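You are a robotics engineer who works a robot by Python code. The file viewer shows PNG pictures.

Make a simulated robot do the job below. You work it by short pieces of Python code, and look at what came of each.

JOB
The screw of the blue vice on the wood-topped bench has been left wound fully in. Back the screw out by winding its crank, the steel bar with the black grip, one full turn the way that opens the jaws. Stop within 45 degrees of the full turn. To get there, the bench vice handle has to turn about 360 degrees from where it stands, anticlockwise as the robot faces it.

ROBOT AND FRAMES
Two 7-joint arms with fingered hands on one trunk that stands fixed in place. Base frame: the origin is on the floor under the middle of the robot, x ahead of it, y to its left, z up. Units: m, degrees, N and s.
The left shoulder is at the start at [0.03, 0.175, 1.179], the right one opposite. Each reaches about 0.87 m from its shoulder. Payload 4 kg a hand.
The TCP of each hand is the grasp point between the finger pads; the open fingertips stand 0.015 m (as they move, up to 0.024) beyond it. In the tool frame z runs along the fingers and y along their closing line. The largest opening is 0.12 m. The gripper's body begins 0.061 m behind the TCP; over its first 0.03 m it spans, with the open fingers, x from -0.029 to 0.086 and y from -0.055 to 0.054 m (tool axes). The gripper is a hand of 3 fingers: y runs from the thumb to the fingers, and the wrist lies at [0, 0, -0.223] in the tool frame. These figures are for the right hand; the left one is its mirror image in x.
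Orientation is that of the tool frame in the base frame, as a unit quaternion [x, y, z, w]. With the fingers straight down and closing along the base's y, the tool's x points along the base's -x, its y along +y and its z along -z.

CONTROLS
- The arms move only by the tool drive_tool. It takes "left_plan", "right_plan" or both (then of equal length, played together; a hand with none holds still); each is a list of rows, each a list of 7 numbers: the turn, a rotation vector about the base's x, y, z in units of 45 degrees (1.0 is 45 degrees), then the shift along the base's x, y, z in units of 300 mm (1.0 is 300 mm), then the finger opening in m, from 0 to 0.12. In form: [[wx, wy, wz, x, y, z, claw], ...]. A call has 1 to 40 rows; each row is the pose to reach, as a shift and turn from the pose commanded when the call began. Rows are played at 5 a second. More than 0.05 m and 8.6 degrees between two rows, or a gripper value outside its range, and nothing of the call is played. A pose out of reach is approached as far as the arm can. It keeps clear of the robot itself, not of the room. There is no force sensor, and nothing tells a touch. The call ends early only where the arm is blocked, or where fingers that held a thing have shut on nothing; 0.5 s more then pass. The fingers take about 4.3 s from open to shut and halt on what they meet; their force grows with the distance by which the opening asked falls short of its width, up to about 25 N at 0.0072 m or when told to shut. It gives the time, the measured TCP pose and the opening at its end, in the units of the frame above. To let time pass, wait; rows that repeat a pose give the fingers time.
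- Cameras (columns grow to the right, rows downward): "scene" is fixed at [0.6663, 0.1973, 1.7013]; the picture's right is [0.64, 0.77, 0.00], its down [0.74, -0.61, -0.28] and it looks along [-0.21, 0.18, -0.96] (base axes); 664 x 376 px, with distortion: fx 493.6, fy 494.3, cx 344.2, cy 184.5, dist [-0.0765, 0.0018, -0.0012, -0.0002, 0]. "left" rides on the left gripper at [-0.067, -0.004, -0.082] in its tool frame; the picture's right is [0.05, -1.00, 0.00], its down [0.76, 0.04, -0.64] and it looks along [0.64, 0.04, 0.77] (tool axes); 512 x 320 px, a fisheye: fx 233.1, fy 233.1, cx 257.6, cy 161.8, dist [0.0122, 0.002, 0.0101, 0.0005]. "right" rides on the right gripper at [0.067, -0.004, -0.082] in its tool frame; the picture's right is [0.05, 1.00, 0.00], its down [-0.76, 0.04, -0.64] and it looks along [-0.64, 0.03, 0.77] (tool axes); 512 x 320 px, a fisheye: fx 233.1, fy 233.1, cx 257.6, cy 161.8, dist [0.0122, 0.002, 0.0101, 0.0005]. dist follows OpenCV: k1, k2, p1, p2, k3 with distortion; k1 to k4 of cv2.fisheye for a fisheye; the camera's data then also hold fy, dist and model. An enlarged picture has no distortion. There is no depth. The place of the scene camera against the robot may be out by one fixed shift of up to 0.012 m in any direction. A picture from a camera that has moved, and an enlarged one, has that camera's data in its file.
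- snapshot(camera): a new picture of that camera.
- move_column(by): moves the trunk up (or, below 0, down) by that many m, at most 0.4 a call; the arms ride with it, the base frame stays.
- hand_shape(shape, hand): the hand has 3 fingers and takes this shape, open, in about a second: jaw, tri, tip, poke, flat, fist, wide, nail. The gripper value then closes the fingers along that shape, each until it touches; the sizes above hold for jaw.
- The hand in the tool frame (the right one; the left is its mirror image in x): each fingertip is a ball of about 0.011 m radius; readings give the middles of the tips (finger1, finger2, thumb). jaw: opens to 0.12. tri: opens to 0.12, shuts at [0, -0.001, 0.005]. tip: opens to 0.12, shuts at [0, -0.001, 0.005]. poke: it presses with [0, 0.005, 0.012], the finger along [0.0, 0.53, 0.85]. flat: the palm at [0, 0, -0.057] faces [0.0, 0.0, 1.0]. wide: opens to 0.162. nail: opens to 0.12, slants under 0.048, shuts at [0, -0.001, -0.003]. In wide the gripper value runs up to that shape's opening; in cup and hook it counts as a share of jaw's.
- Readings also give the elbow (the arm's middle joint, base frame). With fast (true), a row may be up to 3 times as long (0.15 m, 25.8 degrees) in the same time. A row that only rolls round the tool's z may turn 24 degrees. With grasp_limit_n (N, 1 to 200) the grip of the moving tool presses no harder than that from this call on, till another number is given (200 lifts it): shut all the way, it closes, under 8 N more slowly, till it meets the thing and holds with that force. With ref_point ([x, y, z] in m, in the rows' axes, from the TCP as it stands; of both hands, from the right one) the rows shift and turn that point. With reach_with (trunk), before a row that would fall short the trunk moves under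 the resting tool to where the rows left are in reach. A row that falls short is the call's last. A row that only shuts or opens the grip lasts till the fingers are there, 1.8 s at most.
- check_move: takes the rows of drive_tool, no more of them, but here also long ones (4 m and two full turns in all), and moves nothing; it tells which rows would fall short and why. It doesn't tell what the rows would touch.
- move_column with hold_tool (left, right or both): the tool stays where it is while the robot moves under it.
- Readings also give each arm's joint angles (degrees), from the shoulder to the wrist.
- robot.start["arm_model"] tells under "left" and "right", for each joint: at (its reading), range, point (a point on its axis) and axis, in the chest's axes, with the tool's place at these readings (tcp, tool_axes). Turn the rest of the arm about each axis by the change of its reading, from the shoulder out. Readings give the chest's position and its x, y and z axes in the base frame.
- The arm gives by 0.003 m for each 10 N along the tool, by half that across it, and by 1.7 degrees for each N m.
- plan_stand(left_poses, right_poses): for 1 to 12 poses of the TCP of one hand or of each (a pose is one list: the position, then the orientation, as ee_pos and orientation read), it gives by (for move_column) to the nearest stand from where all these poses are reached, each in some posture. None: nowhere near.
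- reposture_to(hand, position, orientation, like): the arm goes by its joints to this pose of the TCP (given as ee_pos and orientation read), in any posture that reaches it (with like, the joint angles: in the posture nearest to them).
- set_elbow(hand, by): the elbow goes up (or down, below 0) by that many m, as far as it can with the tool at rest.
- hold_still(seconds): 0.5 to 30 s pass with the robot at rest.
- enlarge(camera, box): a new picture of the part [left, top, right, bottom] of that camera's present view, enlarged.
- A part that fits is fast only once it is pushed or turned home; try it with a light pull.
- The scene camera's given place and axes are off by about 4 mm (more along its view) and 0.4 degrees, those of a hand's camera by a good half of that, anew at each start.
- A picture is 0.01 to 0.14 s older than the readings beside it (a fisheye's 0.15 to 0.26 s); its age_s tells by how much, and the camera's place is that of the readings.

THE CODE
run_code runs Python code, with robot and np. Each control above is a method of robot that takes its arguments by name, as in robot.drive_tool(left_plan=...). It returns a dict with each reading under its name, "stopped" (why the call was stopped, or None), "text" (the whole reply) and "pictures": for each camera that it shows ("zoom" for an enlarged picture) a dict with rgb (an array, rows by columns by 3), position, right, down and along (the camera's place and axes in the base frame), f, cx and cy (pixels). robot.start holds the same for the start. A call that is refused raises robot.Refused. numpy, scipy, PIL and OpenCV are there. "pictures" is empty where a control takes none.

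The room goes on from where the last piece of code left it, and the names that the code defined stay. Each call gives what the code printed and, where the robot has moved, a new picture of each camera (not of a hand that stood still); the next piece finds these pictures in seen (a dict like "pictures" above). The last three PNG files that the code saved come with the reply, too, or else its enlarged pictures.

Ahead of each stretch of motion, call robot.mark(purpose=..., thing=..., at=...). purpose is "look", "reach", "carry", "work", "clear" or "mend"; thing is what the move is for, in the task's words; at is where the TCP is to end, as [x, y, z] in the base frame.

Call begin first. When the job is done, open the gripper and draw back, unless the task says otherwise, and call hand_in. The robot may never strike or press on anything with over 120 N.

Request:
begin()

```text
The code runs in /workdir/runs/start0.
time: 0.0
left_ee_pos: [0.3093, 0.3754, 1.0568]
left_orientation: [0.0, 1.0, 0.0, 0.0]
left_finger_gap: 0.12
left_shape: jaw
left_fingertips: [[-0.0153, 0.0707, 0.0053], [0.0149, 0.0712, 0.0055], [0.0001, -0.0714, 0.0025]]
left_joint angles: [20.2, 3.8, -9.1, 125.3, -24.8, 43.5, 77.8]
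left_elbow: [0.0828, 0.3112, 1.4777]
right_ee_pos: [0.445, 0.0483, 1.0095]
right_orientation: [0.001, 1.0, 0.0, 0.0]
right_finger_gap: 0.12
right_shape: jaw
right_fingertips: [[0.0142, 0.0694, 0.0056], [-0.0144, 0.07, 0.0047], [-0.0004, -0.0718, 0.0033]]
right_joint angles: [-29.4, 46.4, -0.9, 98.3, -23.1, 47.6, -43.9]
right_elbow: [0.2625, -0.1243, 1.4137]
trunk travel left (down, up): [-0.241, 0.299]
chest position: [0.0003, -0.0006, 1.1794]
chest axes: [[1.0, 0.0, -0.0003], [0.0, 1.0, -0.0001], [0.0003, 0.0001, 1.0]]
at 0 s; pictures: scene, right, left
```

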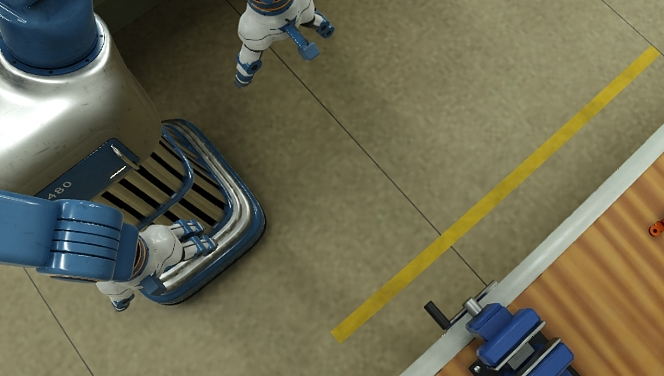

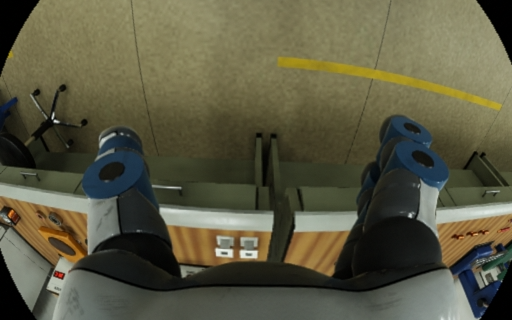

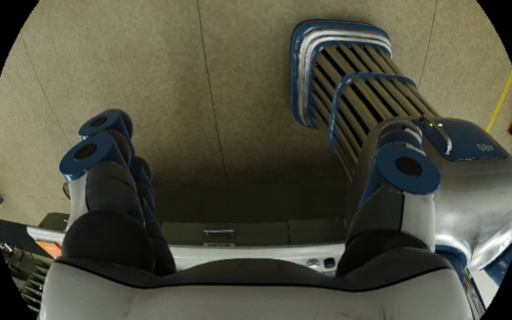

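```python
from PIL import Image
import json
print(robot.start.keys())
for k,v in robot.start['pictures'].items():
    print(k,{a:b for a,b in v.items() if a!='rgb'})
print(robot.start['arm_model'])
z=robot.enlarge(camera='scene',box=[410,266,590,376])
Z1=z['pictures']['zoom']
print({a:b for a,b in Z1.items() if a!='rgb'}, Z1['rgb'].shape)
z=robot.enlarge(camera='scene',box=[415,272,515,342])
Z2=z['pictures']['zoom']
print({a:b for a,b in Z2.items() if a!='rgb'}, Z2['rgb'].shape)
```

```text
dict_keys(['stopped', 'text', 'time', 'left_ee_pos', 'left_orientation', 'left_finger_gap', 'left_shape', 'left_fingertips', 'left_joint angles', 'left_elbow', 'right_ee_pos', 'right_orientation', 'right_finger_gap', 'right_shape', 'right_fingertips', 'right_joint angles', 'right_elbow', 'trunk travel left (down, up)', 'chest position', 'chest axes', 'pictures', 'arm_model'])
scene {'position': array([0.6663, 0.1973, 1.7013]), 'right': array([0.639 , 0.7692, 0.    ]), 'down': array([ 0.7389, -0.6139, -0.2779]), 'along': array([-0.2138,  0.1776, -0.9606]), 'f': 493.6, 'cx': 344.2, 'cy': 184.5, 'fy': 494.3, 'dist': array([-0.0765,  0.0018, -0.0012, -0.0002,  0.    ]), 'model': 'radial', 'age_s': 0.083}
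right {'position': array([0.3781, 0.0444, 1.0909]), 'right': array([-5.350e-02,  9.985e-01, -9.000e-04]), 'down': array([0.7647, 0.0415, 0.6431]), 'along': array([ 0.6422,  0.0337, -0.7658]), 'f': 233.1, 'cx': 257.6, 'cy': 161.8, 'fy': 233.1, 'dist': array([0.0122, 0.002 , 0.0101, 0.0005]), 'model': 'fisheye', 'age_s': 0.228}
left {'position': array([0.3762, 0.3734, 1.1404]), 'right': array([-5.500e-02, -9.985e-01, -5.000e-04]), 'down': array([-0.7647,  0.0418,  0.643 ]), 'along': array([-0.642 ,  0.0357, -0.7658]), 'f': 233.1, 'cx': 257.6, 'cy': 161.8, 'fy': 233.1, 'dist': array([0.0122, 0.002 , 0.0101, 0.0005]), 'model': 'fisheye', 'age_s': 0.213}
{'left': {'at': [20.15, 3.84, -9.12, 125.32, -24.83, 43.52, 77.81], 'range': [[-129.0, 129.0], [-84.0, 118.0], [-147.0, 147.0], [2.0, 147.0], [-164.0, 164.0], [-115.0, 115.0], [-172.0, 172.0]], 'point': [[0.0297, 0.1201, -0.1501], [0.0296, 0.1749, 0.0002], [0.0359, 0.2113, 0.093], [0.0818, 0.3117, 0.3013], [0.168, 0.3458, 0.2526], [0.3088, 0.3761, 0.1012], [0.3088, 0.3761, 0.0312]], 'axis': [[-0.0003, 0.3429, 0.9394], [-0.3444, 0.8819, -0.322], [-0.0626, -0.3638, -0.9294], [-0.4886, 0.8232, -0.2893], [-0.6738, -0.1454, 0.7245], [-0.2107, 0.9775, 0.0002], [-0.0009, -0.0004, 1.0]], 'slides': [False, False, False, False, False, False, False], 'tcp': [0.3089, 0.3762, -0.1214], 'tool_axes': [[-1.0, 0.0004, -0.0009], [0.0004, 1.0, 0.0004], [0.0009, 0.0004, -1.0]]}, 'right': {'at': [-29.36, 46.37, -0.94, 98.32, -23.08, 47.61, -43.85], 'range': [[-129.0, 129.0], [-84.0, 118.0], [-147.0, 147.0], [2.0, 147.0], [-164.0, 164.0], [-115.0, 115.0], [-172.0, 172.0]], 'point': [[0.0297, -0.1202, -0.1501], [0.0296, -0.1751, 0.0002], [0.0926, -0.1654, 0.0771], [0.2614, -0.123, 0.236], [0.3374, -0.0643, 0.1942], [0.4443, 0.047, 0.0534], [0.4443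, 0.047, -0.0166]], 'axis': [[0.0003, 0.343, -0.9394], [-0.4904, 0.8187, 0.2988], [0.6306, 0.0967, 0.7701], [-0.4804, 0.8279, 0.2895], [0.5118, 0.5327, -0.674], [-0.7212, 0.6927, -0.0002], [0.0003, 0.0, -1.0]], 'slides': [False, False, False, False, False, False, False], 'tcp': [0.4444, 0.047, -0.1692], 'tool_axes': [[-1.0, -0.0001, -0.0003], [-0.0001, 1.0, 0.0], [0.0003, 0.0, -1.0]]}}
{'position': array([0.6663, 0.1973, 1.7013]), 'right': array([0.639 , 0.7692, 0.    ]), 'down': array([ 0.7389, -0.6139, -0.2779]), 'along': array([-0.2138,  0.1776, -0.9606]), 'f': 1597.6, 'cx': -186.7, 'cy': -264.7, 'age_s': 0.083} (377, 664, 3)
{'position': array([0.6663, 0.1973, 1.7013]), 'right': array([0.639 , 0.7692, 0.    ]), 'down': array([ 0.7389, -0.6139, -0.2779]), 'along': array([-0.2138,  0.1776, -0.9606]), 'f': 2561.6, 'cx': -304.2, 'cy': -455.6, 'age_s': 0.083} (377, 664, 3)
at 0 s; pictures: 002_zoom.png, 003_zoom.png
```

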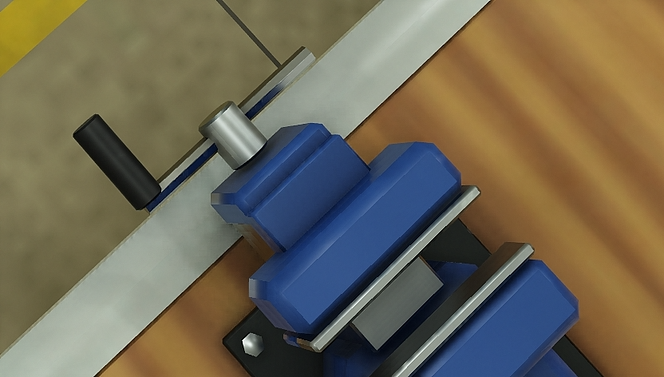

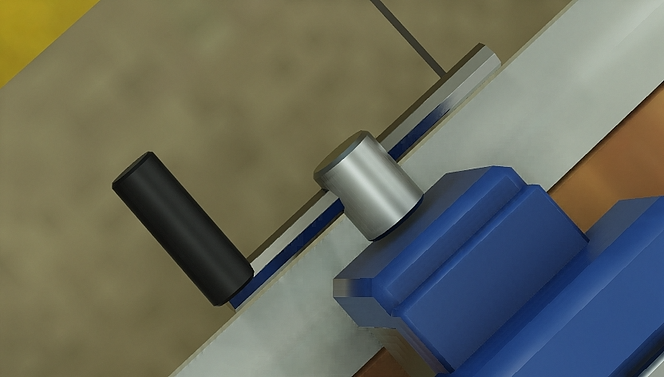

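```python
z=robot.enlarge(camera='right',box=[312,140,512,320])
Z3=z['pictures']['zoom']
print({a:b for a,b in Z3.items() if a!='rgb'}, Z3['rgb'].shape)
z=robot.enlarge(camera='right',box=[150,120,370,280])
Z4=z['pictures']['zoom']
print({a:b for a,b in Z4.items() if a!='rgb'}, Z4['rgb'].shape)
z=robot.enlarge(camera='scene',box=[330,100,664,376])
Z5=z['pictures']['zoom']
print({a:b for a,b in Z5.items() if a!='rgb'}, Z5['rgb'].shape)
```

```text
{'position': array([0.3781, 0.0444, 1.0909]), 'right': array([-5.350e-02,  9.985e-01, -9.000e-04]), 'down': array([0.7647, 0.0415, 0.6431]), 'along': array([ 0.6422,  0.0337, -0.7658]), 'f': 222.8, 'cx': 34.0, 'cy': 34.0, 'age_s': 0.228} (512, 512, 3)
{'position': array([0.3781, 0.0444, 1.0909]), 'right': array([-5.350e-02,  9.985e-01, -9.000e-04]), 'down': array([0.7647, 0.0415, 0.6431]), 'along': array([ 0.6422,  0.0337, -0.7658]), 'f': 457.4, 'cx': 249.2, 'cy': 162.5, 'age_s': 0.228} (512, 512, 3)
{'position': array([0.6663, 0.1973, 1.7013]), 'right': array([0.639 , 0.7692, 0.    ]), 'down': array([ 0.7389, -0.6139, -0.2779]), 'along': array([-0.2138,  0.1776, -0.9606]), 'f': 644.1, 'cx': 184.6, 'cy': 113.8, 'age_s': 0.083} (377, 664, 3)
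at 0 s; pictures: 004_zoom.png, 005_zoom.png, 006_zoom.png
```

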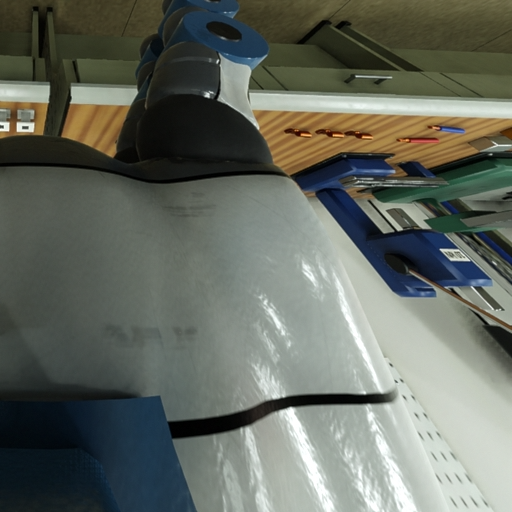

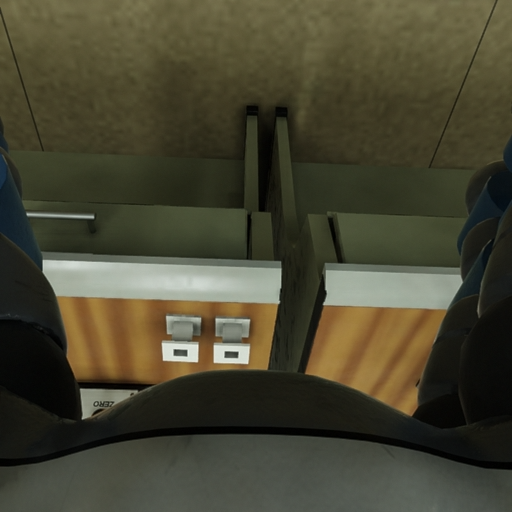

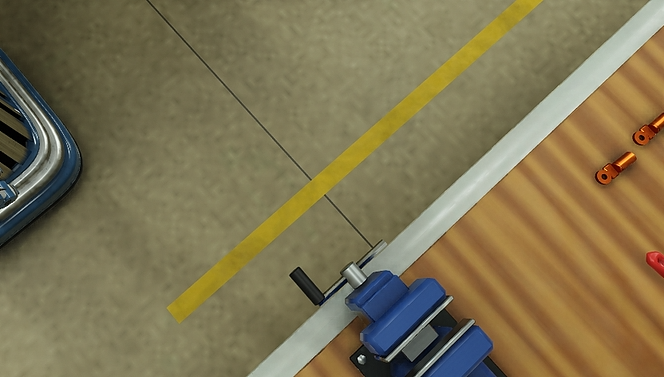

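```python
import cv2
from scipy.spatial.transform import Rotation as Rot
def ray(P,u,v):
    if 'dist' in P:
        K=np.array([[P['f'],0,P['cx']],[0,P['fy'],P['cy']],[0,0,1]])
        pt=np.array([[[u,v]]],float)
        if P['model']=='fisheye': x,y=cv2.fisheye.undistortPoints(pt,K,np.array(P['dist']))[0,0]
        else: x,y=cv2.undistortPoints(pt,K,np.array(P['dist']))[0,0]
    else:
        x=(u-P['cx'])/P['f']; y=(v-P['cy'])/P['f']
    d=P['along']+x*P['right']+y*P['down']
    return np.array(P['position']),d/np.linalg.norm(d)
def proj(P,X):
    d=np.array(X)-P['position']; c=np.array([d@P['right'],d@P['down'],d@P['along']])
    if 'dist' in P:
        K=np.array([[P['f'],0,P['cx']],[0,P['fy'],P['cy']],[0,0,1]])
        if P['model']=='fisheye': return cv2.fisheye.projectPoints(c.reshape(1,1,3),np.zeros(3),np.zeros(3),K,np.array(P['dist']))[0][0,0]
        return cv2.projectPoints(c.reshape(1,1,3),np.zeros(3),np.zeros(3),K,np.array(P['dist']))[0][0,0]
    return np.array([P['cx']+P['f']*c[0]/c[2],P['cy']+P['f']*c[1]/c[2]])
def tri(*rs):
    A=np.zeros((3,3));b=np.zeros(3)
    for o,d in rs:
        M=np.eye(3)-np.outer(d,d);A+=M;b+=M@o
    X=np.linalg.solve(A,b)
    return X,[np.linalg.norm(np.cross(X-o,d)) for o,d in rs]
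def atz(r,z): o,d=r; return o+d*(z-o[2])/d[2]
def atx(r,x): o,d=r; return o+d*(x-o[0])/d[0]
np.set_printoptions(precision=4,suppress=True)
print('lug',tri(ray(Z5,604,177),ray(Z3,291,131)))
for zz in [0.75,0.8,0.85,0.9]:
    print(zz,'scene',atz(ray(Z1,100,376),zz),atz(ray(Z1,493,0),zz),'right',atz(ray(Z4,325,305),zz),atz(ray(Z4,447,309),zz),atz(ray(Z3,255,110),zz),atz(ray(Z3,510,120),zz))
for zz in [0.85,0.9,0.95]:
    print(zz,[atz(ray(Z2,*p),zz) for p in [(132,172),(236,288),(340,158),(396,217),(490,55),(232,300)]])
```

```text
lug (array([0.9174, 0.758 , 0.8031]), [np.float64(0.0018481172932223904), np.float64(0.0018481172932222564)])
0.75 scene [0.8413 0.2589 0.75  ] [0.8369 0.5783 0.75  ] right [0.9034 0.1722 0.75  ] [0.9039 0.3358 0.75  ] [0.9075 0.6911 0.75  ] [0.9182 1.4769 0.75  ]
0.8 scene [0.8321 0.2557 0.8   ] [0.8279 0.5583 0.8   ] right [0.8264 0.1535 0.8   ] [0.8267 0.293  0.8   ] [0.8299 0.5962 0.8   ] [0.839  1.2668 0.8   ]
0.85 scene [0.8229 0.2524 0.85  ] [0.8189 0.5382 0.85  ] right [0.7493 0.1347 0.85  ] [0.7496 0.2503 0.85  ] [0.7522 0.5014 0.85  ] [0.7598 1.0567 0.85  ]
0.9 scene [0.8137 0.2492 0.9   ] [0.81   0.5182 0.9   ] right [0.6723 0.116  0.9   ] [0.6725 0.2076 0.9   ] [0.6746 0.4065 0.9   ] [0.6806 0.8466 0.9   ]
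0.85 [array([0.7292, 0.3282, 0.85  ]), array([0.777 , 0.3294, 0.85  ]), array([0.769 , 0.3829, 0.85  ]), array([0.7939, 0.384 , 0.85  ]), array([0.7766, 0.4434, 0.85  ]), array([0.7789, 0.3259, 0.85  ])]
0.9 [array([0.7255, 0.3205, 0.9   ]), array([0.7705, 0.3217, 0.9   ]), array([0.7629, 0.372 , 0.9   ]), array([0.7864, 0.373 , 0.9   ]), array([0.7701, 0.4289, 0.9   ]), array([0.7723, 0.3184, 0.9   ])]
0.95 [array([0.7218, 0.3128, 0.95  ]), array([0.764 , 0.3139, 0.95  ]), array([0.7569, 0.3611, 0.95  ]), array([0.7789, 0.3621, 0.95  ]), array([0.7636, 0.4145, 0.95  ]), array([0.7657, 0.3108, 0.95  ])]
at 0 s; pictures: none, as the robot has not moved
```

```python
def ease(n):
    t=np.arange(1,n+1)/n
    return 0.5-0.5*np.cos(np.pi*t)
def row(rv_deg,dp,claw): return [*(np.array(rv_deg)/45.0).tolist(),*(np.array(dp)/0.3).tolist(),float(claw)]
p0=np.array(robot.start['left_ee_pos']);R0=Rot.from_quat(robot.start['left_orientation'])
Rg=Rot.from_euler('z',1.0,degrees=True)*Rot.from_euler('y',-90,degrees=True)*Rot.from_quat([0,1,0,0])
print(Rg.as_matrix(),Rg.as_quat())
p1=np.array([0.66,0.325,0.865])
rv=(Rg*R0.inv()).as_rotvec(degrees=True)
plan=[row(rv*s,(p1-p0)*s,0.12+(0.06-0.12)*s) for s in ease(18)]
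print(robot.check_move(left_plan=plan)['text'])
c=np.array([0.75,0.381,0.86])
more=[row(rv,c+0.054*np.array([0,-np.cos(a),np.sin(a)])-p0,0.06) for a in np.radians(np.arange(0,361,30))]
print(robot.check_move(left_plan=plan+more)['text'])
```

```text
[[-0.     -0.0175  0.9998]
 [-0.      0.9998  0.0175]
 [-1.      0.     -0.    ]] [-0.0062  0.7071  0.0062  0.7071]
every row is in reach
left fingertips at the last pose, as now bent (base frame): [[0.664, 0.397, 0.881], [0.664, 0.397, 0.851], [0.664, 0.254, 0.866]]
left hand would fall short: row 26, 27, 28 (row 26: the arm is stretched; short by 0.026 m and 0.0 degrees; another posture of the arm reaches the last pose; with reach_with the robot looks for a place from which the rows are in reach)
left fingertips at the last pose, as now bent (base frame): [[0.754, 0.399, 0.876], [0.754, 0.399, 0.846], [0.754, 0.256, 0.861]]
at 0 s; pictures: scene
```

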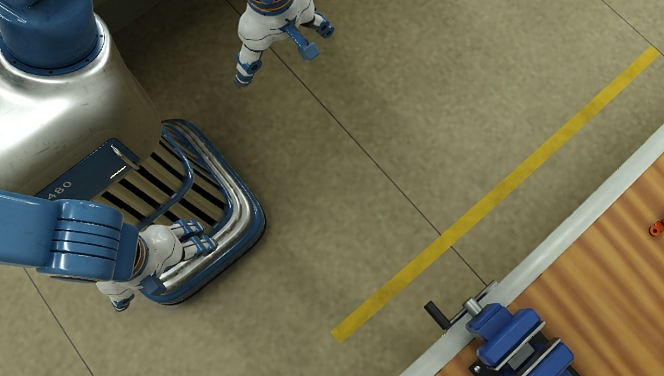

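```python
q=Rg.as_quat().tolist()
c=np.array([0.76,0.385,0.85])
poses=[(c+0.062*np.array([0,-np.cos(a),np.sin(a)])).tolist()+q for a in np.radians(np.arange(0,360,30))]
r=robot.plan_stand(left_poses=poses);print(r['text'])
for dz in [0,-0.1,-0.15,-0.2]:
    sh=np.array([0.03,0.175,1.179+dz])
    d=[np.linalg.norm(np.array(p[:3])-0.223*Rg.as_matrix()[:,2]-sh) for p in poses]
    print(dz,min(d),max(d))
```

```text
by: -0.2
0 0.6029427167009135 0.6780546220072939
-0.1 0.5643391131488275 0.6270720496231091
-0.15 0.5497432419991172 0.6071905449893241
-0.2 0.5384399986290951 0.59176038894508
at 0 s; pictures: scene
```

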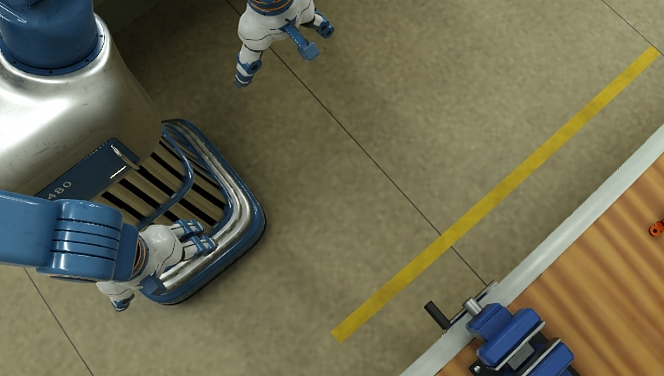

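```python
robot.mark(purpose='reach',thing='black grip of the vice crank',at=[0.309,0.375,0.857])
r=robot.move_column(by=-0.2);print(r['text'])
p0=np.array(r['left_ee_pos']);R0=Rot.from_quat(r['left_orientation'])
rv=(Rg*R0.inv()).as_rotvec(degrees=True)
plan=[row(rv*s,(p1-p0)*s,0.12+(0.06-0.12)*s) for s in ease(18)]
c=np.array([0.755,0.383,0.855])
more=[row(rv,c+0.058*np.array([0,-np.cos(a),np.sin(a)])-p0,0.06) for a in np.radians(np.arange(0,361,20))]
print(robot.check_move(left_plan=plan+more)['text'])
```

```text
time: 3.0
left_ee_pos: [0.31, 0.3764, 0.8584]
left_orientation: [0.0, 1.0, 0.0, 0.0]
left_finger_gap: 0.12
left_shape: jaw
left_fingertips: [[-0.0153, 0.0707, 0.0053], [0.0149, 0.0712, 0.0055], [0.0001, -0.0714, 0.0025]]
left_joint angles: [19.8, 3.8, -9.4, 125.3, -24.8, 43.6, 77.8]
left_elbow: [0.0828, 0.3135, 1.2809]
right_ee_pos: [0.4463, 0.0472, 0.8104]
right_orientation: [0.001, 1.0, 0.0, 0.0]
right_finger_gap: 0.12
right_shape: jaw
right_fingertips: [[0.0142, 0.0694, 0.0056], [-0.0144, 0.07, 0.0047], [-0.0004, -0.0718, 0.0033]]
right_joint angles: [-29.3, 46.4, -0.9, 98.2, -23.0, 47.7, -43.9]
right_elbow: [0.2632, -0.1248, 1.215]
trunk travel left (down, up): [-0.041, 0.499]
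chest position: [-0.0004, 0.0006, 0.9807]
chest axes: [[1.0, 0.0, -0.0004], [0.0, 1.0, -0.0001], [0.0004, 0.0001, 1.0]]
every row is in reach
left fingertips at the last pose, as now bent (base frame): [[0.758, 0.396, 0.869], [0.758, 0.396, 0.839], [0.759, 0.253, 0.854]]
at 3 s; pictures: scene, right, left
```

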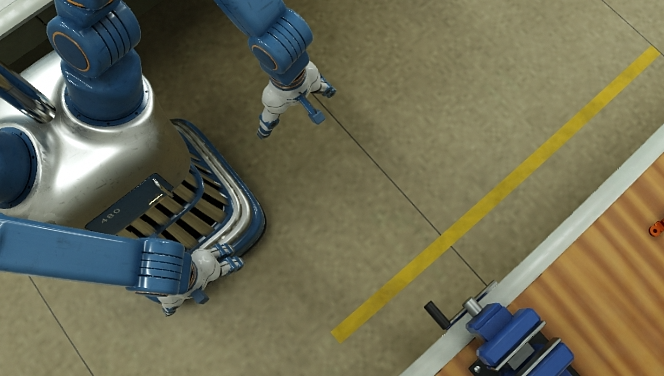

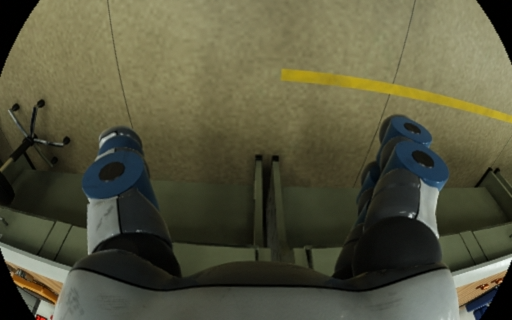

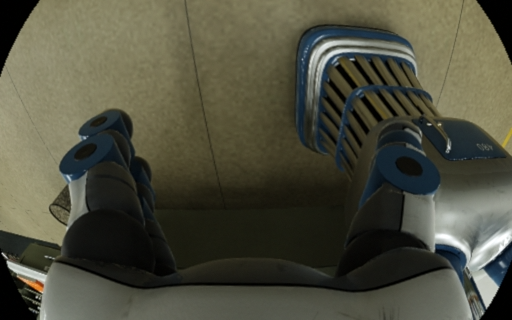

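```python
p1=np.array([0.66,0.326,0.858])
plan=[row(rv*s,(p1-p0)*s,0.12+(0.06-0.12)*s) for s in ease(18)]
robot.mark(purpose='reach',thing='black grip of the vice crank',at=p1.tolist())
r=robot.drive_tool(left_plan=plan);print(r['text'])
L1=robot.snapshot(camera='left')['pictures']['left']
L1z=robot.enlarge(camera='left',box=[110,20,330,160])['pictures']['zoom']
print({a:b for a,b in L1z.items() if a!='rgb'}, L1z['rgb'].shape)
```

```text
time: 7.0
left_ee_pos: [0.6582, 0.3247, 0.8569]
left_orientation: [-0.006, 0.707, 0.006, 0.707]
left_finger_gap: 0.0593
left_shape: jaw
left_fingertips: [[-0.0144, 0.0402, 0.0053], [0.0149, 0.0399, 0.0055], [-0.0002, -0.0422, 0.0037]]
left_joint angles: [44.4, 52.4, 27.1, 104.6, -29.2, -57.7, 63.4]
left_elbow: [0.2452, 0.4104, 1.0807]
right_ee_pos: [0.4463, 0.047, 0.8099]
right_orientation: [0.001, 1.0, 0.0, 0.0]
right_finger_gap: 0.12
right_shape: jaw
right_fingertips: [[0.0142, 0.0694, 0.0056], [-0.0144, 0.07, 0.0047], [-0.0004, -0.0718, 0.0033]]
right_joint angles: [-29.3, 46.4, -1.0, 98.2, -23.0, 47.6, -43.9]
right_elbow: [0.2632, -0.1248, 1.215]
left joints allow a turn about the tool's z of: [330.0, -230.0]
trunk travel left (down, up): [-0.041, 0.499]
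chest position: [-0.0004, 0.0005, 0.9806]
chest axes: [[1.0, -0.0001, -0.0004], [0.0001, 1.0, 0.0], [0.0004, 0.0, 1.0]]
{'position': array([0.5765, 0.3201, 0.9243]), 'right': array([ 0.0192, -0.9985, -0.0522]), 'down': array([-0.6446,  0.0276, -0.7641]), 'along': array([ 0.7643,  0.0483, -0.6431]), 'f': 421.9, 'cx': 357.1, 'cy': 429.1, 'age_s': 0.196} (512, 512, 3)
at 7 s; pictures: scene, left, 017_zoom.png
```

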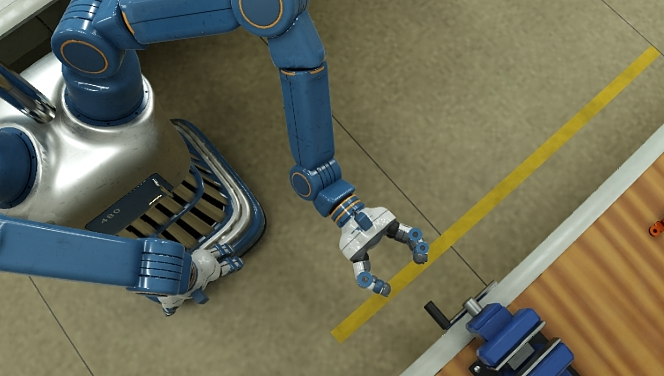

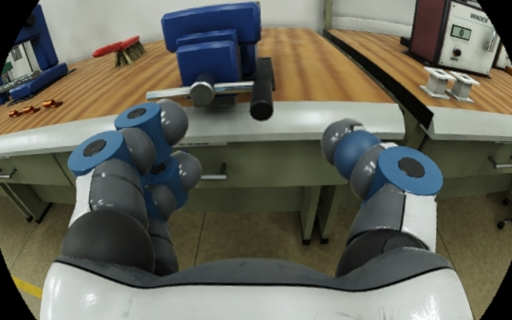

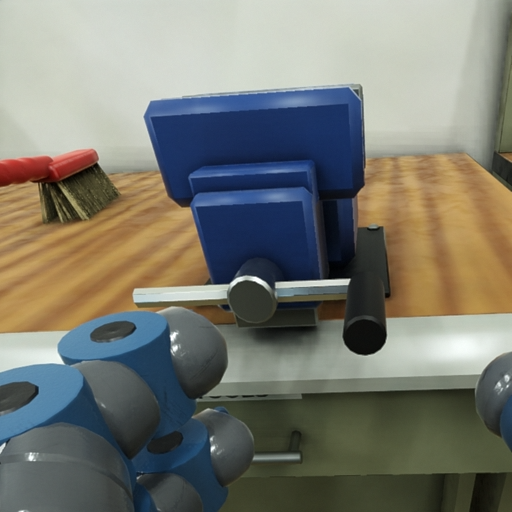

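```python
L2z=robot.enlarge(camera='left',box=[180,45,290,135])['pictures']['zoom']
print({a:b for a,b in L2z.items() if a!='rgb'}, L2z['rgb'].shape)
S2=robot.enlarge(camera='scene',box=[335,215,515,340])['pictures']['zoom']
print({a:b for a,b in S2.items() if a!='rgb'})
print('grip end',tri(ray(L1z,365,336),ray(Z2,131,171)))
print('hub face',tri(ray(L1z,252,300),ray(Z2,339,156)))
print('bar end',tri(ray(L1z,135,297),ray(Z2,492,54)))
def tips(r):
    R=Rot.from_quat(r['left_orientation']);return np.array(r['left_ee_pos'])+R.apply(np.array(r['left_fingertips']))
def draw(P,pts,name,scale=2,gamma=1.0,rad=None):
    im=(255*(P['rgb']/255.)**gamma).astype(np.uint8)
    im=cv2.resize(im,None,fx=scale,fy=scale,interpolation=cv2.INTER_CUBIC)
    for X in pts:
        u,v=(proj(P,X)+0.5)*scale-0.5
        cv2.circle(im,(int(round(u)),int(round(v))),2,(255,0,0),-1)
        if rad: cv2.circle(im,(int(round(u)),int(round(v))),int(rad*P['f']*scale/((np.array(X)-P['position'])@P['along'])),(255,0,0),1)
    Image.fromarray(im).save(name)
draw(S2,tips(r),'s2.png',rad=0.011)
draw(L2z,[],'l2.png',gamma=0.6)
draw(L1,tips(r),'l1.png',rad=0.011)
```

```text
{'position': array([0.5765, 0.3201, 0.9243]), 'right': array([ 0.0192, -0.9985, -0.0522]), 'down': array([-0.6446,  0.0276, -0.7641]), 'along': array([ 0.7643,  0.0483, -0.6431]), 'f': 966.7, 'cx': 364.7, 'cy': 586.4, 'age_s': 0.196} (512, 512, 3)
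{'position': array([0.6663, 0.1973, 1.7013]), 'right': array([0.639 , 0.7692, 0.    ]), 'down': array([ 0.7389, -0.6139, -0.2779]), 'along': array([-0.2138,  0.1776, -0.9606]), 'f': 1454.2, 'cx': 89.3, 'cy': -89.9, 'age_s': 0.067}
grip end (array([0.729 , 0.3265, 0.8448]), [np.float64(0.002460557701028779), np.float64(0.0024605577010287224)])
hub face (array([0.7695, 0.3813, 0.8446]), [np.float64(0.0029526698356112675), np.float64(0.0029526698356113876)])
bar end (array([0.7786, 0.4429, 0.8448]), [np.float64(0.00290932193840492), np.float64(0.0029093219384052336)])
at 7 s; pictures: s2.png, l2.png, l1.png
```

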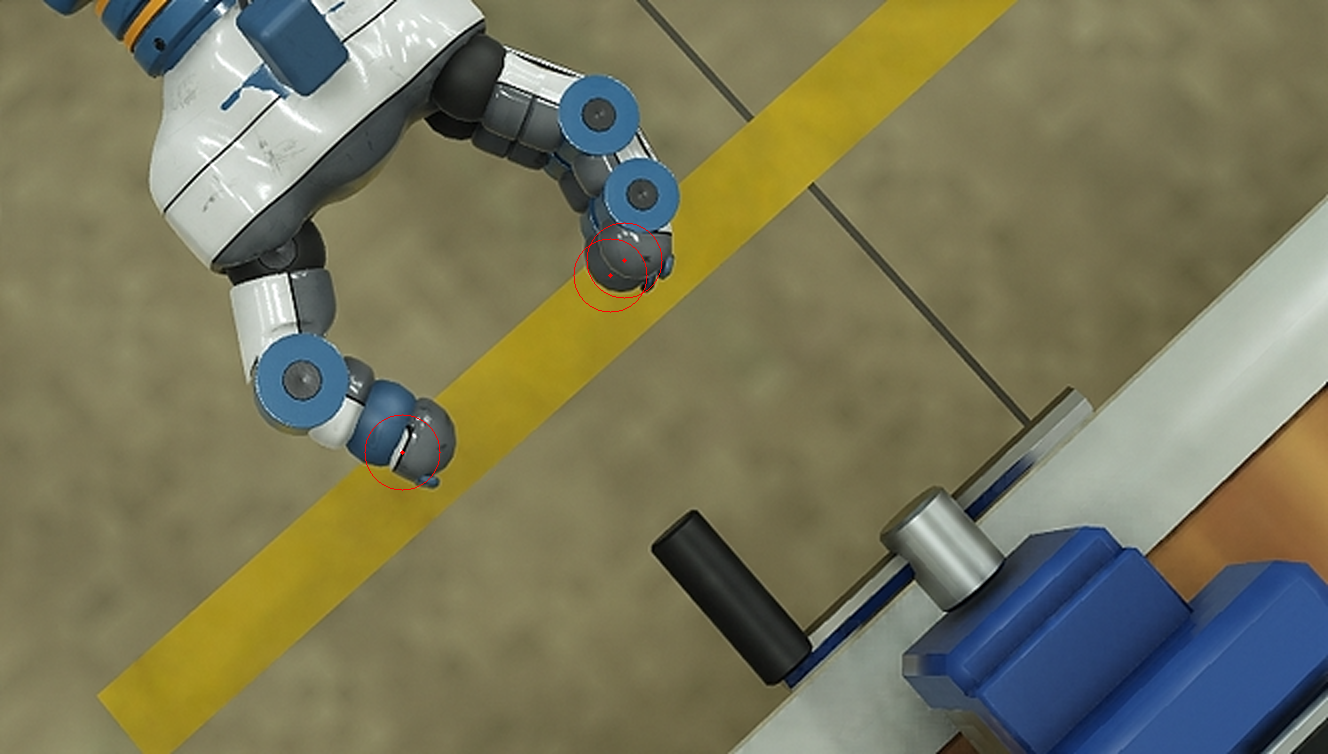

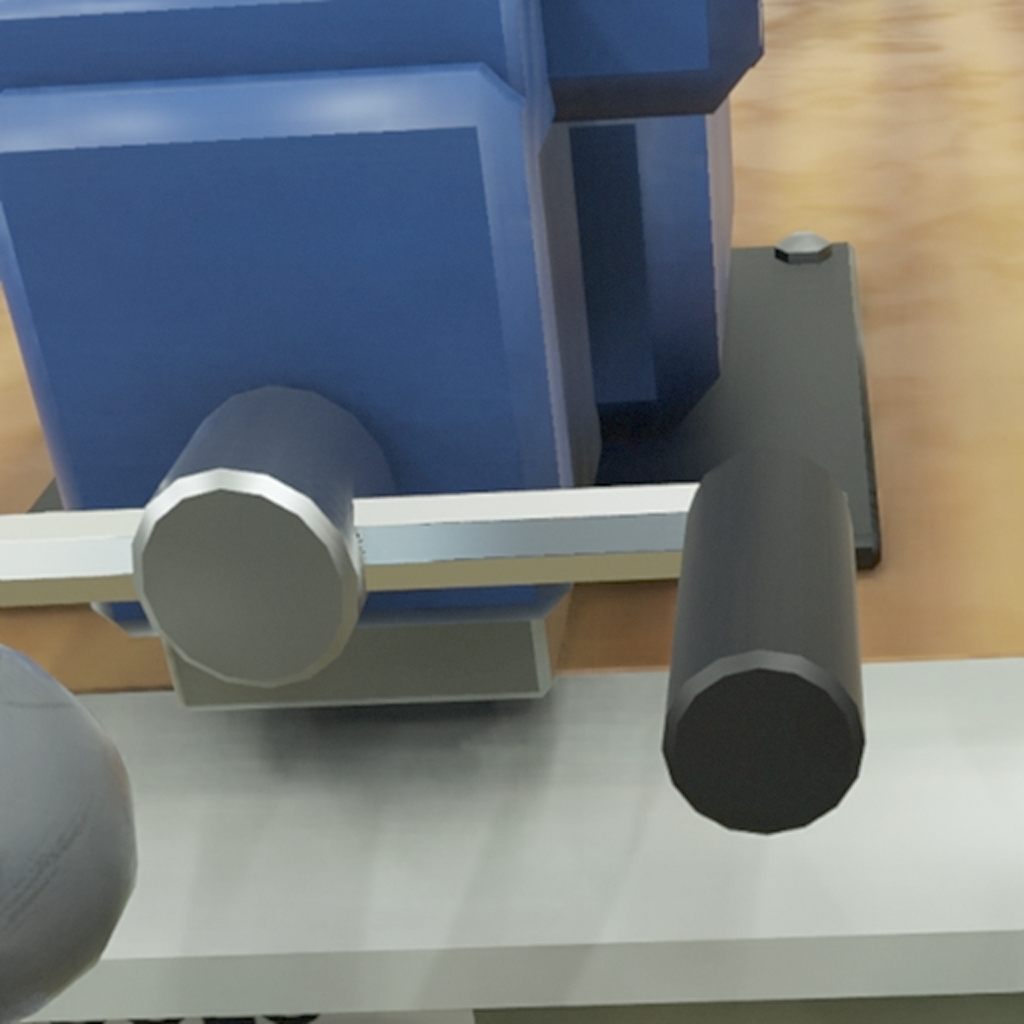

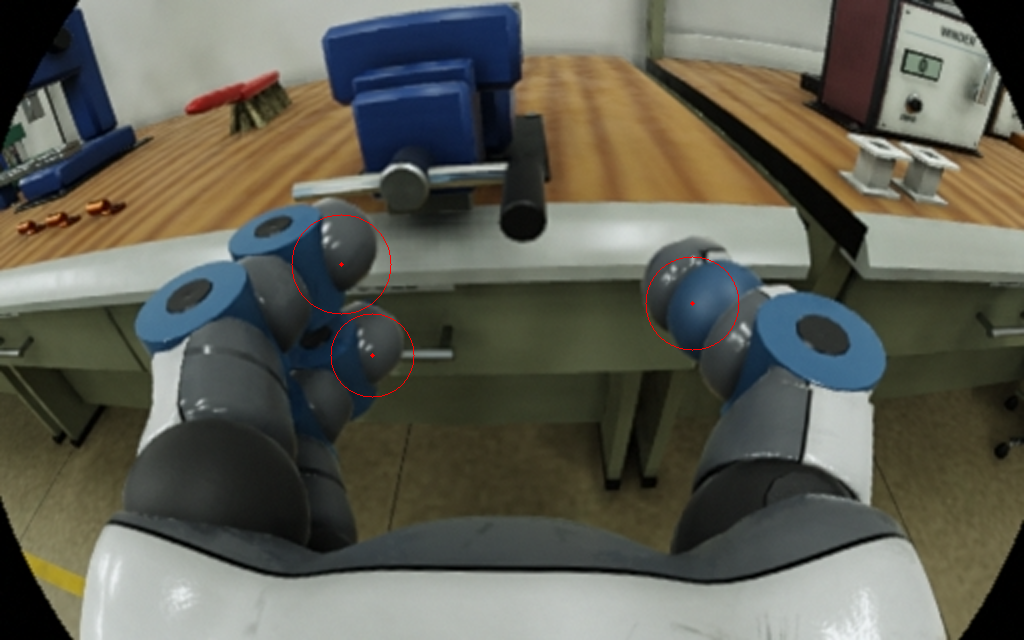

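```python
def shifted(P,d):
    Q=dict(P);Q['position']=np.array(P['position'])+np.array(d);return Q
ds=[0.0015,-0.0055,0]
Z2c=shifted(Z2,ds);Z1c=shifted(Z1,ds)
print('grip end',tri(ray(L2z,382,374.5),ray(Z2c,131,171)))
print('hub face',tri(ray(L2z,123,292),ray(Z2c,338,155)))
print('bar end',tri(ray(L1z,135,297),ray(Z2c,492,54)))
for P,a,b,zz in [(Z1c,(321,351),(480,192),0.92),(Z1c,(397,376),(534,249),0.92),(Z1c,(100,376),(493,0),0.797),(Z1c,(0,358),(385,0),0.797),(L1z,(0,332),(511,311),0.797),(L1z,(225,383),(474,374),0.797),(L2z,(0,77),(238,63),0.88)]:
    A=atz(ray(P,*a),zz);B=atz(ray(P,*b),zz);d=B-A
    print(A,B,np.degrees(np.arctan(-d[0]/d[1])))
F1=robot.enlarge(camera='left',box=[120,85,230,205])['pictures']['zoom']
F2=robot.enlarge(camera='left',box=[300,100,400,200])['pictures']['zoom']
def drawballs(P,pts,rad,name,scale=2):
    im=cv2.resize(P['rgb'],None,fx=scale,fy=scale,interpolation=cv2.INTER_CUBIC)
    for X in pts:
        d=X-P['position'];d/=np.linalg.norm(d);a=np.cross(d,[0,0,1.]);a/=np.linalg.norm(a);b=np.cross(d,a)
        for t in np.linspace(0,2*np.pi,60):
            u,v=(proj(P,X+rad*(a*np.cos(t)+b*np.sin(t)))+0.5)*scale-0.5
            cv2.circle(im,(int(round(u)),int(round(v))),1,(255,0,0),-1)
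    Image.fromarray(im).save(name)
drawballs(F1,tips(r),0.0105,'f1.png',1);drawballs(F2,tips(r),0.0115,'f2.png',1)
```

```text
grip end (array([0.7308, 0.324 , 0.8431]), [np.float64(0.00026348233081716934), np.float64(0.00026348233081731505)])
hub face (array([0.7701, 0.3789, 0.8438]), [np.float64(9.244221949260841e-05), np.float64(9.244221949264733e-05)])
bar end (array([0.779 , 0.44  , 0.8446]), [np.float64(0.00017016402640477544), np.float64(0.00017016402640487627)])
[0.8683 0.3275 0.92  ] [0.8662 0.4345 0.92  ] 1.1436706080142924
[0.8981 0.3466 0.92  ] [0.9    0.4353 0.92  ] -1.2356788751877033
[0.8341 0.2504 0.797 ] [0.8299 0.554  0.797 ] 0.7936213648055515
[0.7938 0.2157 0.797 ] [0.7911 0.5072 0.797 ] 0.5142859813058932
[0.8462 0.587  0.797 ] [0.8468 0.2282 0.797 ] 0.08903439342210688
[0.7707 0.404  0.797 ] [0.7714 0.2672 0.797 ] 0.28206814339486697
[0.7966 0.4025 0.88  ] [0.7976 0.3528 0.88  ] 1.1917679574502642
at 7 s; pictures: f1.png, f2.png
```

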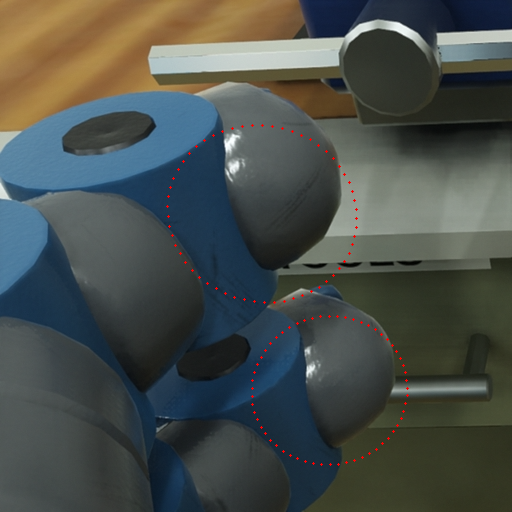

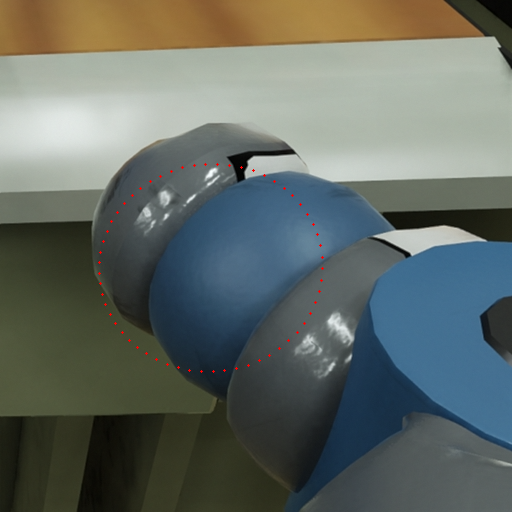

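```python
S2c=shifted(S2,ds)
T=tips(r)
for i,(P,a,b) in enumerate([(F1,(245,176),(316,124)),(F1,(317,367),(309,128.5)),(F2,(204,230),(209.5,219))]):
    X,e=tri(ray(P,*a),ray(S2c,*b));print(X,X-T[i],e[0])
```

```text
[0.6627 0.3639 0.8767] [-0.0001 -0.0011  0.0054] 0.001585487940634482
[0.6622 0.3643 0.8472] [-0.0008 -0.0004  0.0052] 0.0007387495982644942
[0.6645 0.2831 0.8609] [0.0019 0.0005 0.0038] 3.202073016785313e-05
at 7 s; pictures: none, as the robot has not moved
```

```python
pc=np.array([0.659,0.3253,0.8572])
p2=np.array([0.746,0.3218,0.8392])
d=p2-pc
plan=[]
for s in ease(8):
    k=min(1,s/0.65);k=np.sin(k*np.pi/2)
    plan.append(row([0,0,0],[d[0]*s,d[1]*k,d[2]*k],0.06+(0.036-0.06)*s))
robot.mark(purpose='reach',thing='black grip of the vice crank',at=p2.tolist())
r=robot.drive_tool(left_plan=plan);pc=p2.copy()
def show(r):
    for k in ['stopped','time','left_ee_pos','left_orientation','left_finger_gap','left_fingertips','left_joint angles']: print(k,r[k])
show(r)
L3=robot.enlarge(camera='left',box=[170,90,350,240])['pictures']['zoom']
S3=robot.enlarge(camera='scene',box=[395,265,515,350])['pictures']['zoom']
L3b=robot.enlarge(camera='left',box=[90,60,250,200])['pictures']['zoom']
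draw(L3,tips(r),'l3.png',gamma=0.7);draw(shifted(S3,ds),tips(r),'s3.png',gamma=0.8);draw(L3b,[],'l3b.png',scale=1)
```

```text
stopped None
time 9.1
left_ee_pos [0.7475, 0.3225, 0.8386]
left_orientation [-0.007, 0.707, 0.007, 0.707]
left_finger_gap 0.0359
left_fingertips [[-0.0153, 0.0279, 0.0042], [0.0153, 0.0278, 0.0036], [-0.0004, -0.0282, 0.0031]]
left_joint angles [37.1, 63.7, 27.0, 81.1, -30.2, -46.6, 65.9]
at 9 s; pictures: scene, left, l3.png, s3.png, l3b.png
```

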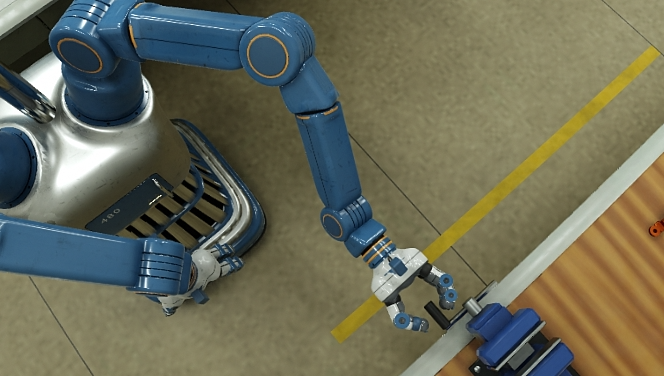

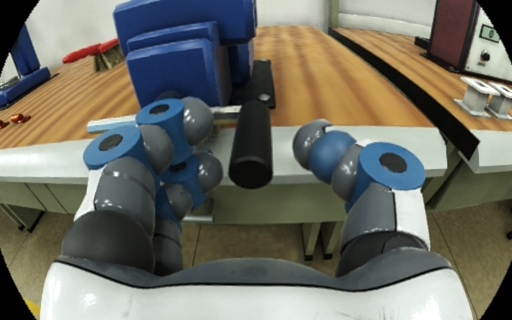

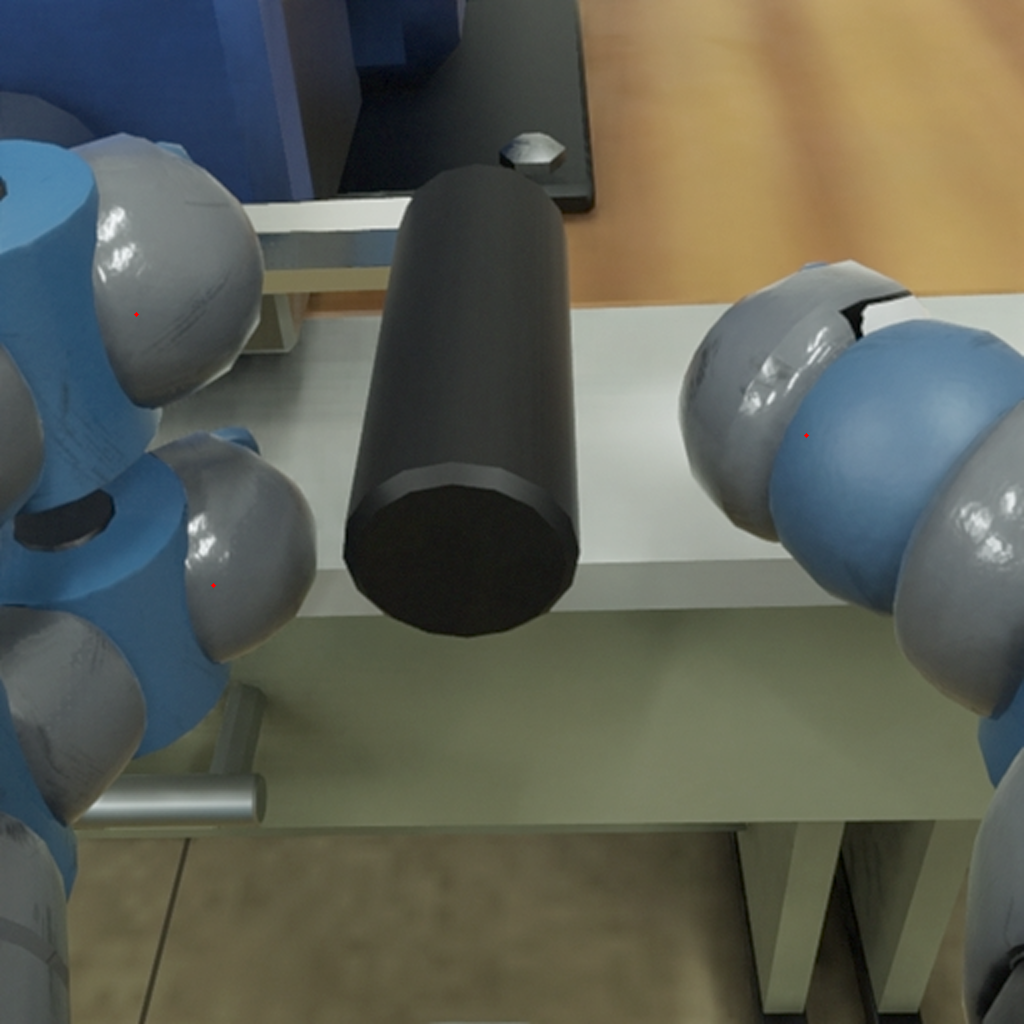

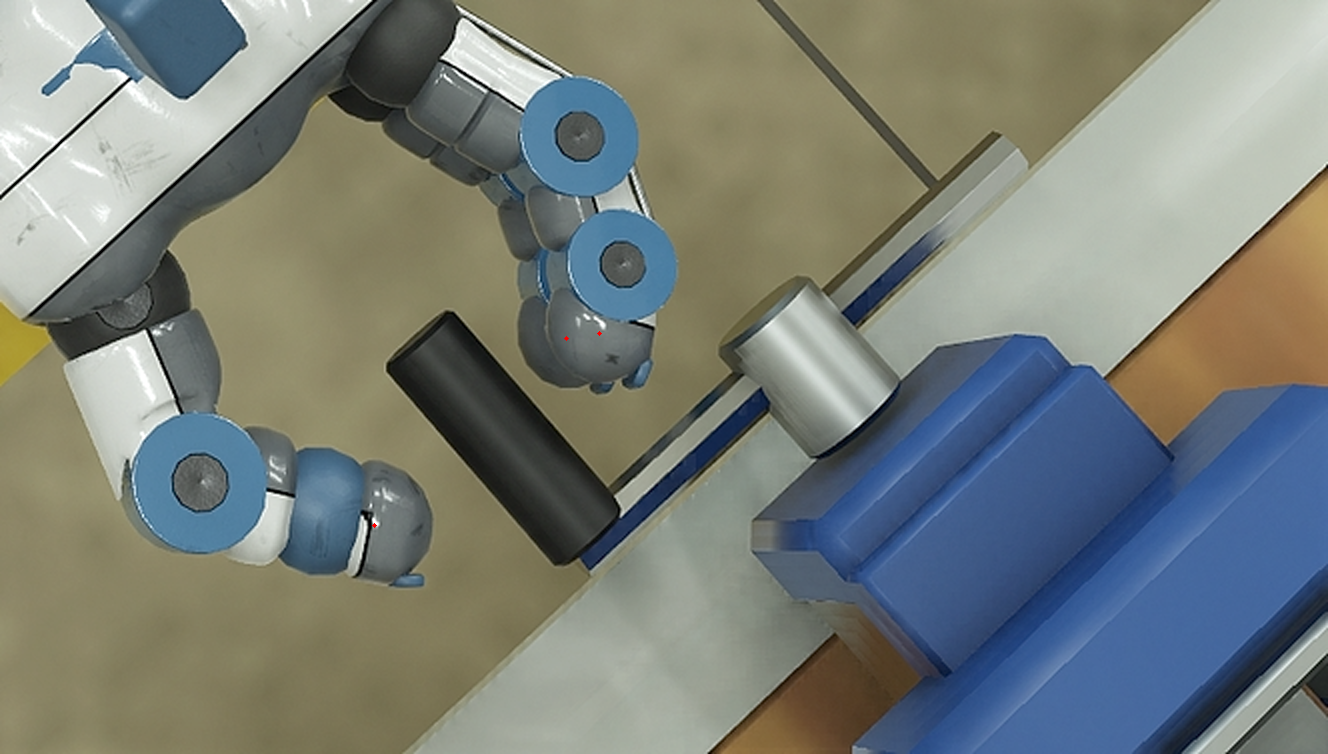

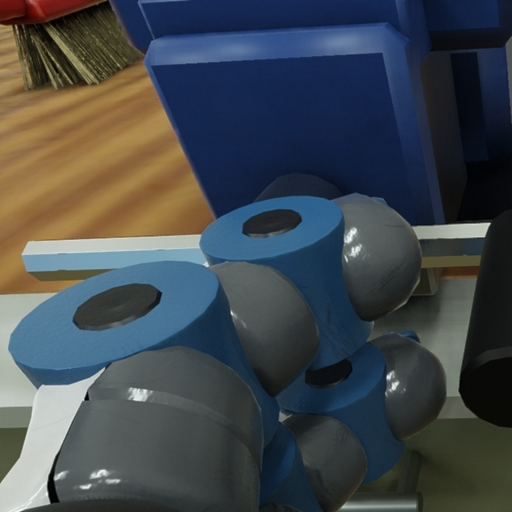

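```python
S3c=shifted(S3,ds);T=tips(r)
h=lambda a:((a[0]+.5)/2-.5,(a[1]+.5)/2-.5)
for i,(a,b) in enumerate([((125,272),(601,333)),((200,545),(570,335)),((823,400),(374,522))]):
    X,e=tri(ray(L3,*h(a)),ray(S3c,*h(b)));print(X,X-T[i],e[0])
print('grip',tri(ray(L3,*h((463,562))),ray(S3c,*h((417,338)))))
print('grip LL',tri(ray(L3,*h((463,562))),ray(L2z,382,374.5)))
print('bar end',tri(ray(L3b,24,263),ray(S3c,*h((1012,148)))))
```

```text
[0.7509 0.3502 0.858 ] [-0.0002 -0.0003  0.0041] 0.0001348473300913357
[0.7501 0.3504 0.8291] [-0.0004 -0.      0.0058] 5.93917674511029e-05
[0.7502 0.2939 0.8436] [-0.001  -0.0005  0.0046] 0.0002736072333294437
grip (array([0.7297, 0.3236, 0.8451]), [np.float64(0.0002849024295174527), np.float64(0.0002849024295173755)])
grip LL (array([0.7334, 0.324 , 0.8417]), [np.float64(0.00029814561026732635), np.float64(0.0002981456102673344)])
bar end (array([0.7788, 0.4399, 0.8444]), [np.float64(0.0005097425833317602), np.float64(0.0005097425833316854)])
at 9 s; pictures: none, as the robot has not moved
```

```python
d=np.array([0,-0.0005,0.001])
robot.mark(purpose='reach',thing='black grip of the vice crank',at=(pc+d).tolist())
r=robot.drive_tool(left_plan=[row([0,0,0],d,0.03),row([0,0,0],d,0.0)],grasp_limit_n=15);pc=pc+d
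show(r)
def look(tag):
    L=robot.enlarge(camera='left',box=[150,60,370,240])['pictures']['zoom']
    S=robot.enlarge(camera='scene',box=[395,250,535,350])['pictures']['zoom']
    draw(L,[],f'l{tag}.png',gamma=0.7);draw(S,[],f's{tag}.png',gamma=0.8)
    return L,S
L4,S4=look(4)
```

```text
stopped None
time 11.4
left_ee_pos [0.748, 0.3189, 0.8393]
left_orientation [-0.005, 0.708, 0.006, 0.706]
left_finger_gap 0.0044
left_fingertips [[-0.0174, 0.0053, 0.0024], [0.017, 0.0053, 0.0036], [-0.0001, -0.0126, 0.0016]]
left_joint angles [36.8, 63.7, 27.1, 81.1, -30.0, -46.5, 65.7]
at 11 s; pictures: scene, left, l4.png, s4.png
```

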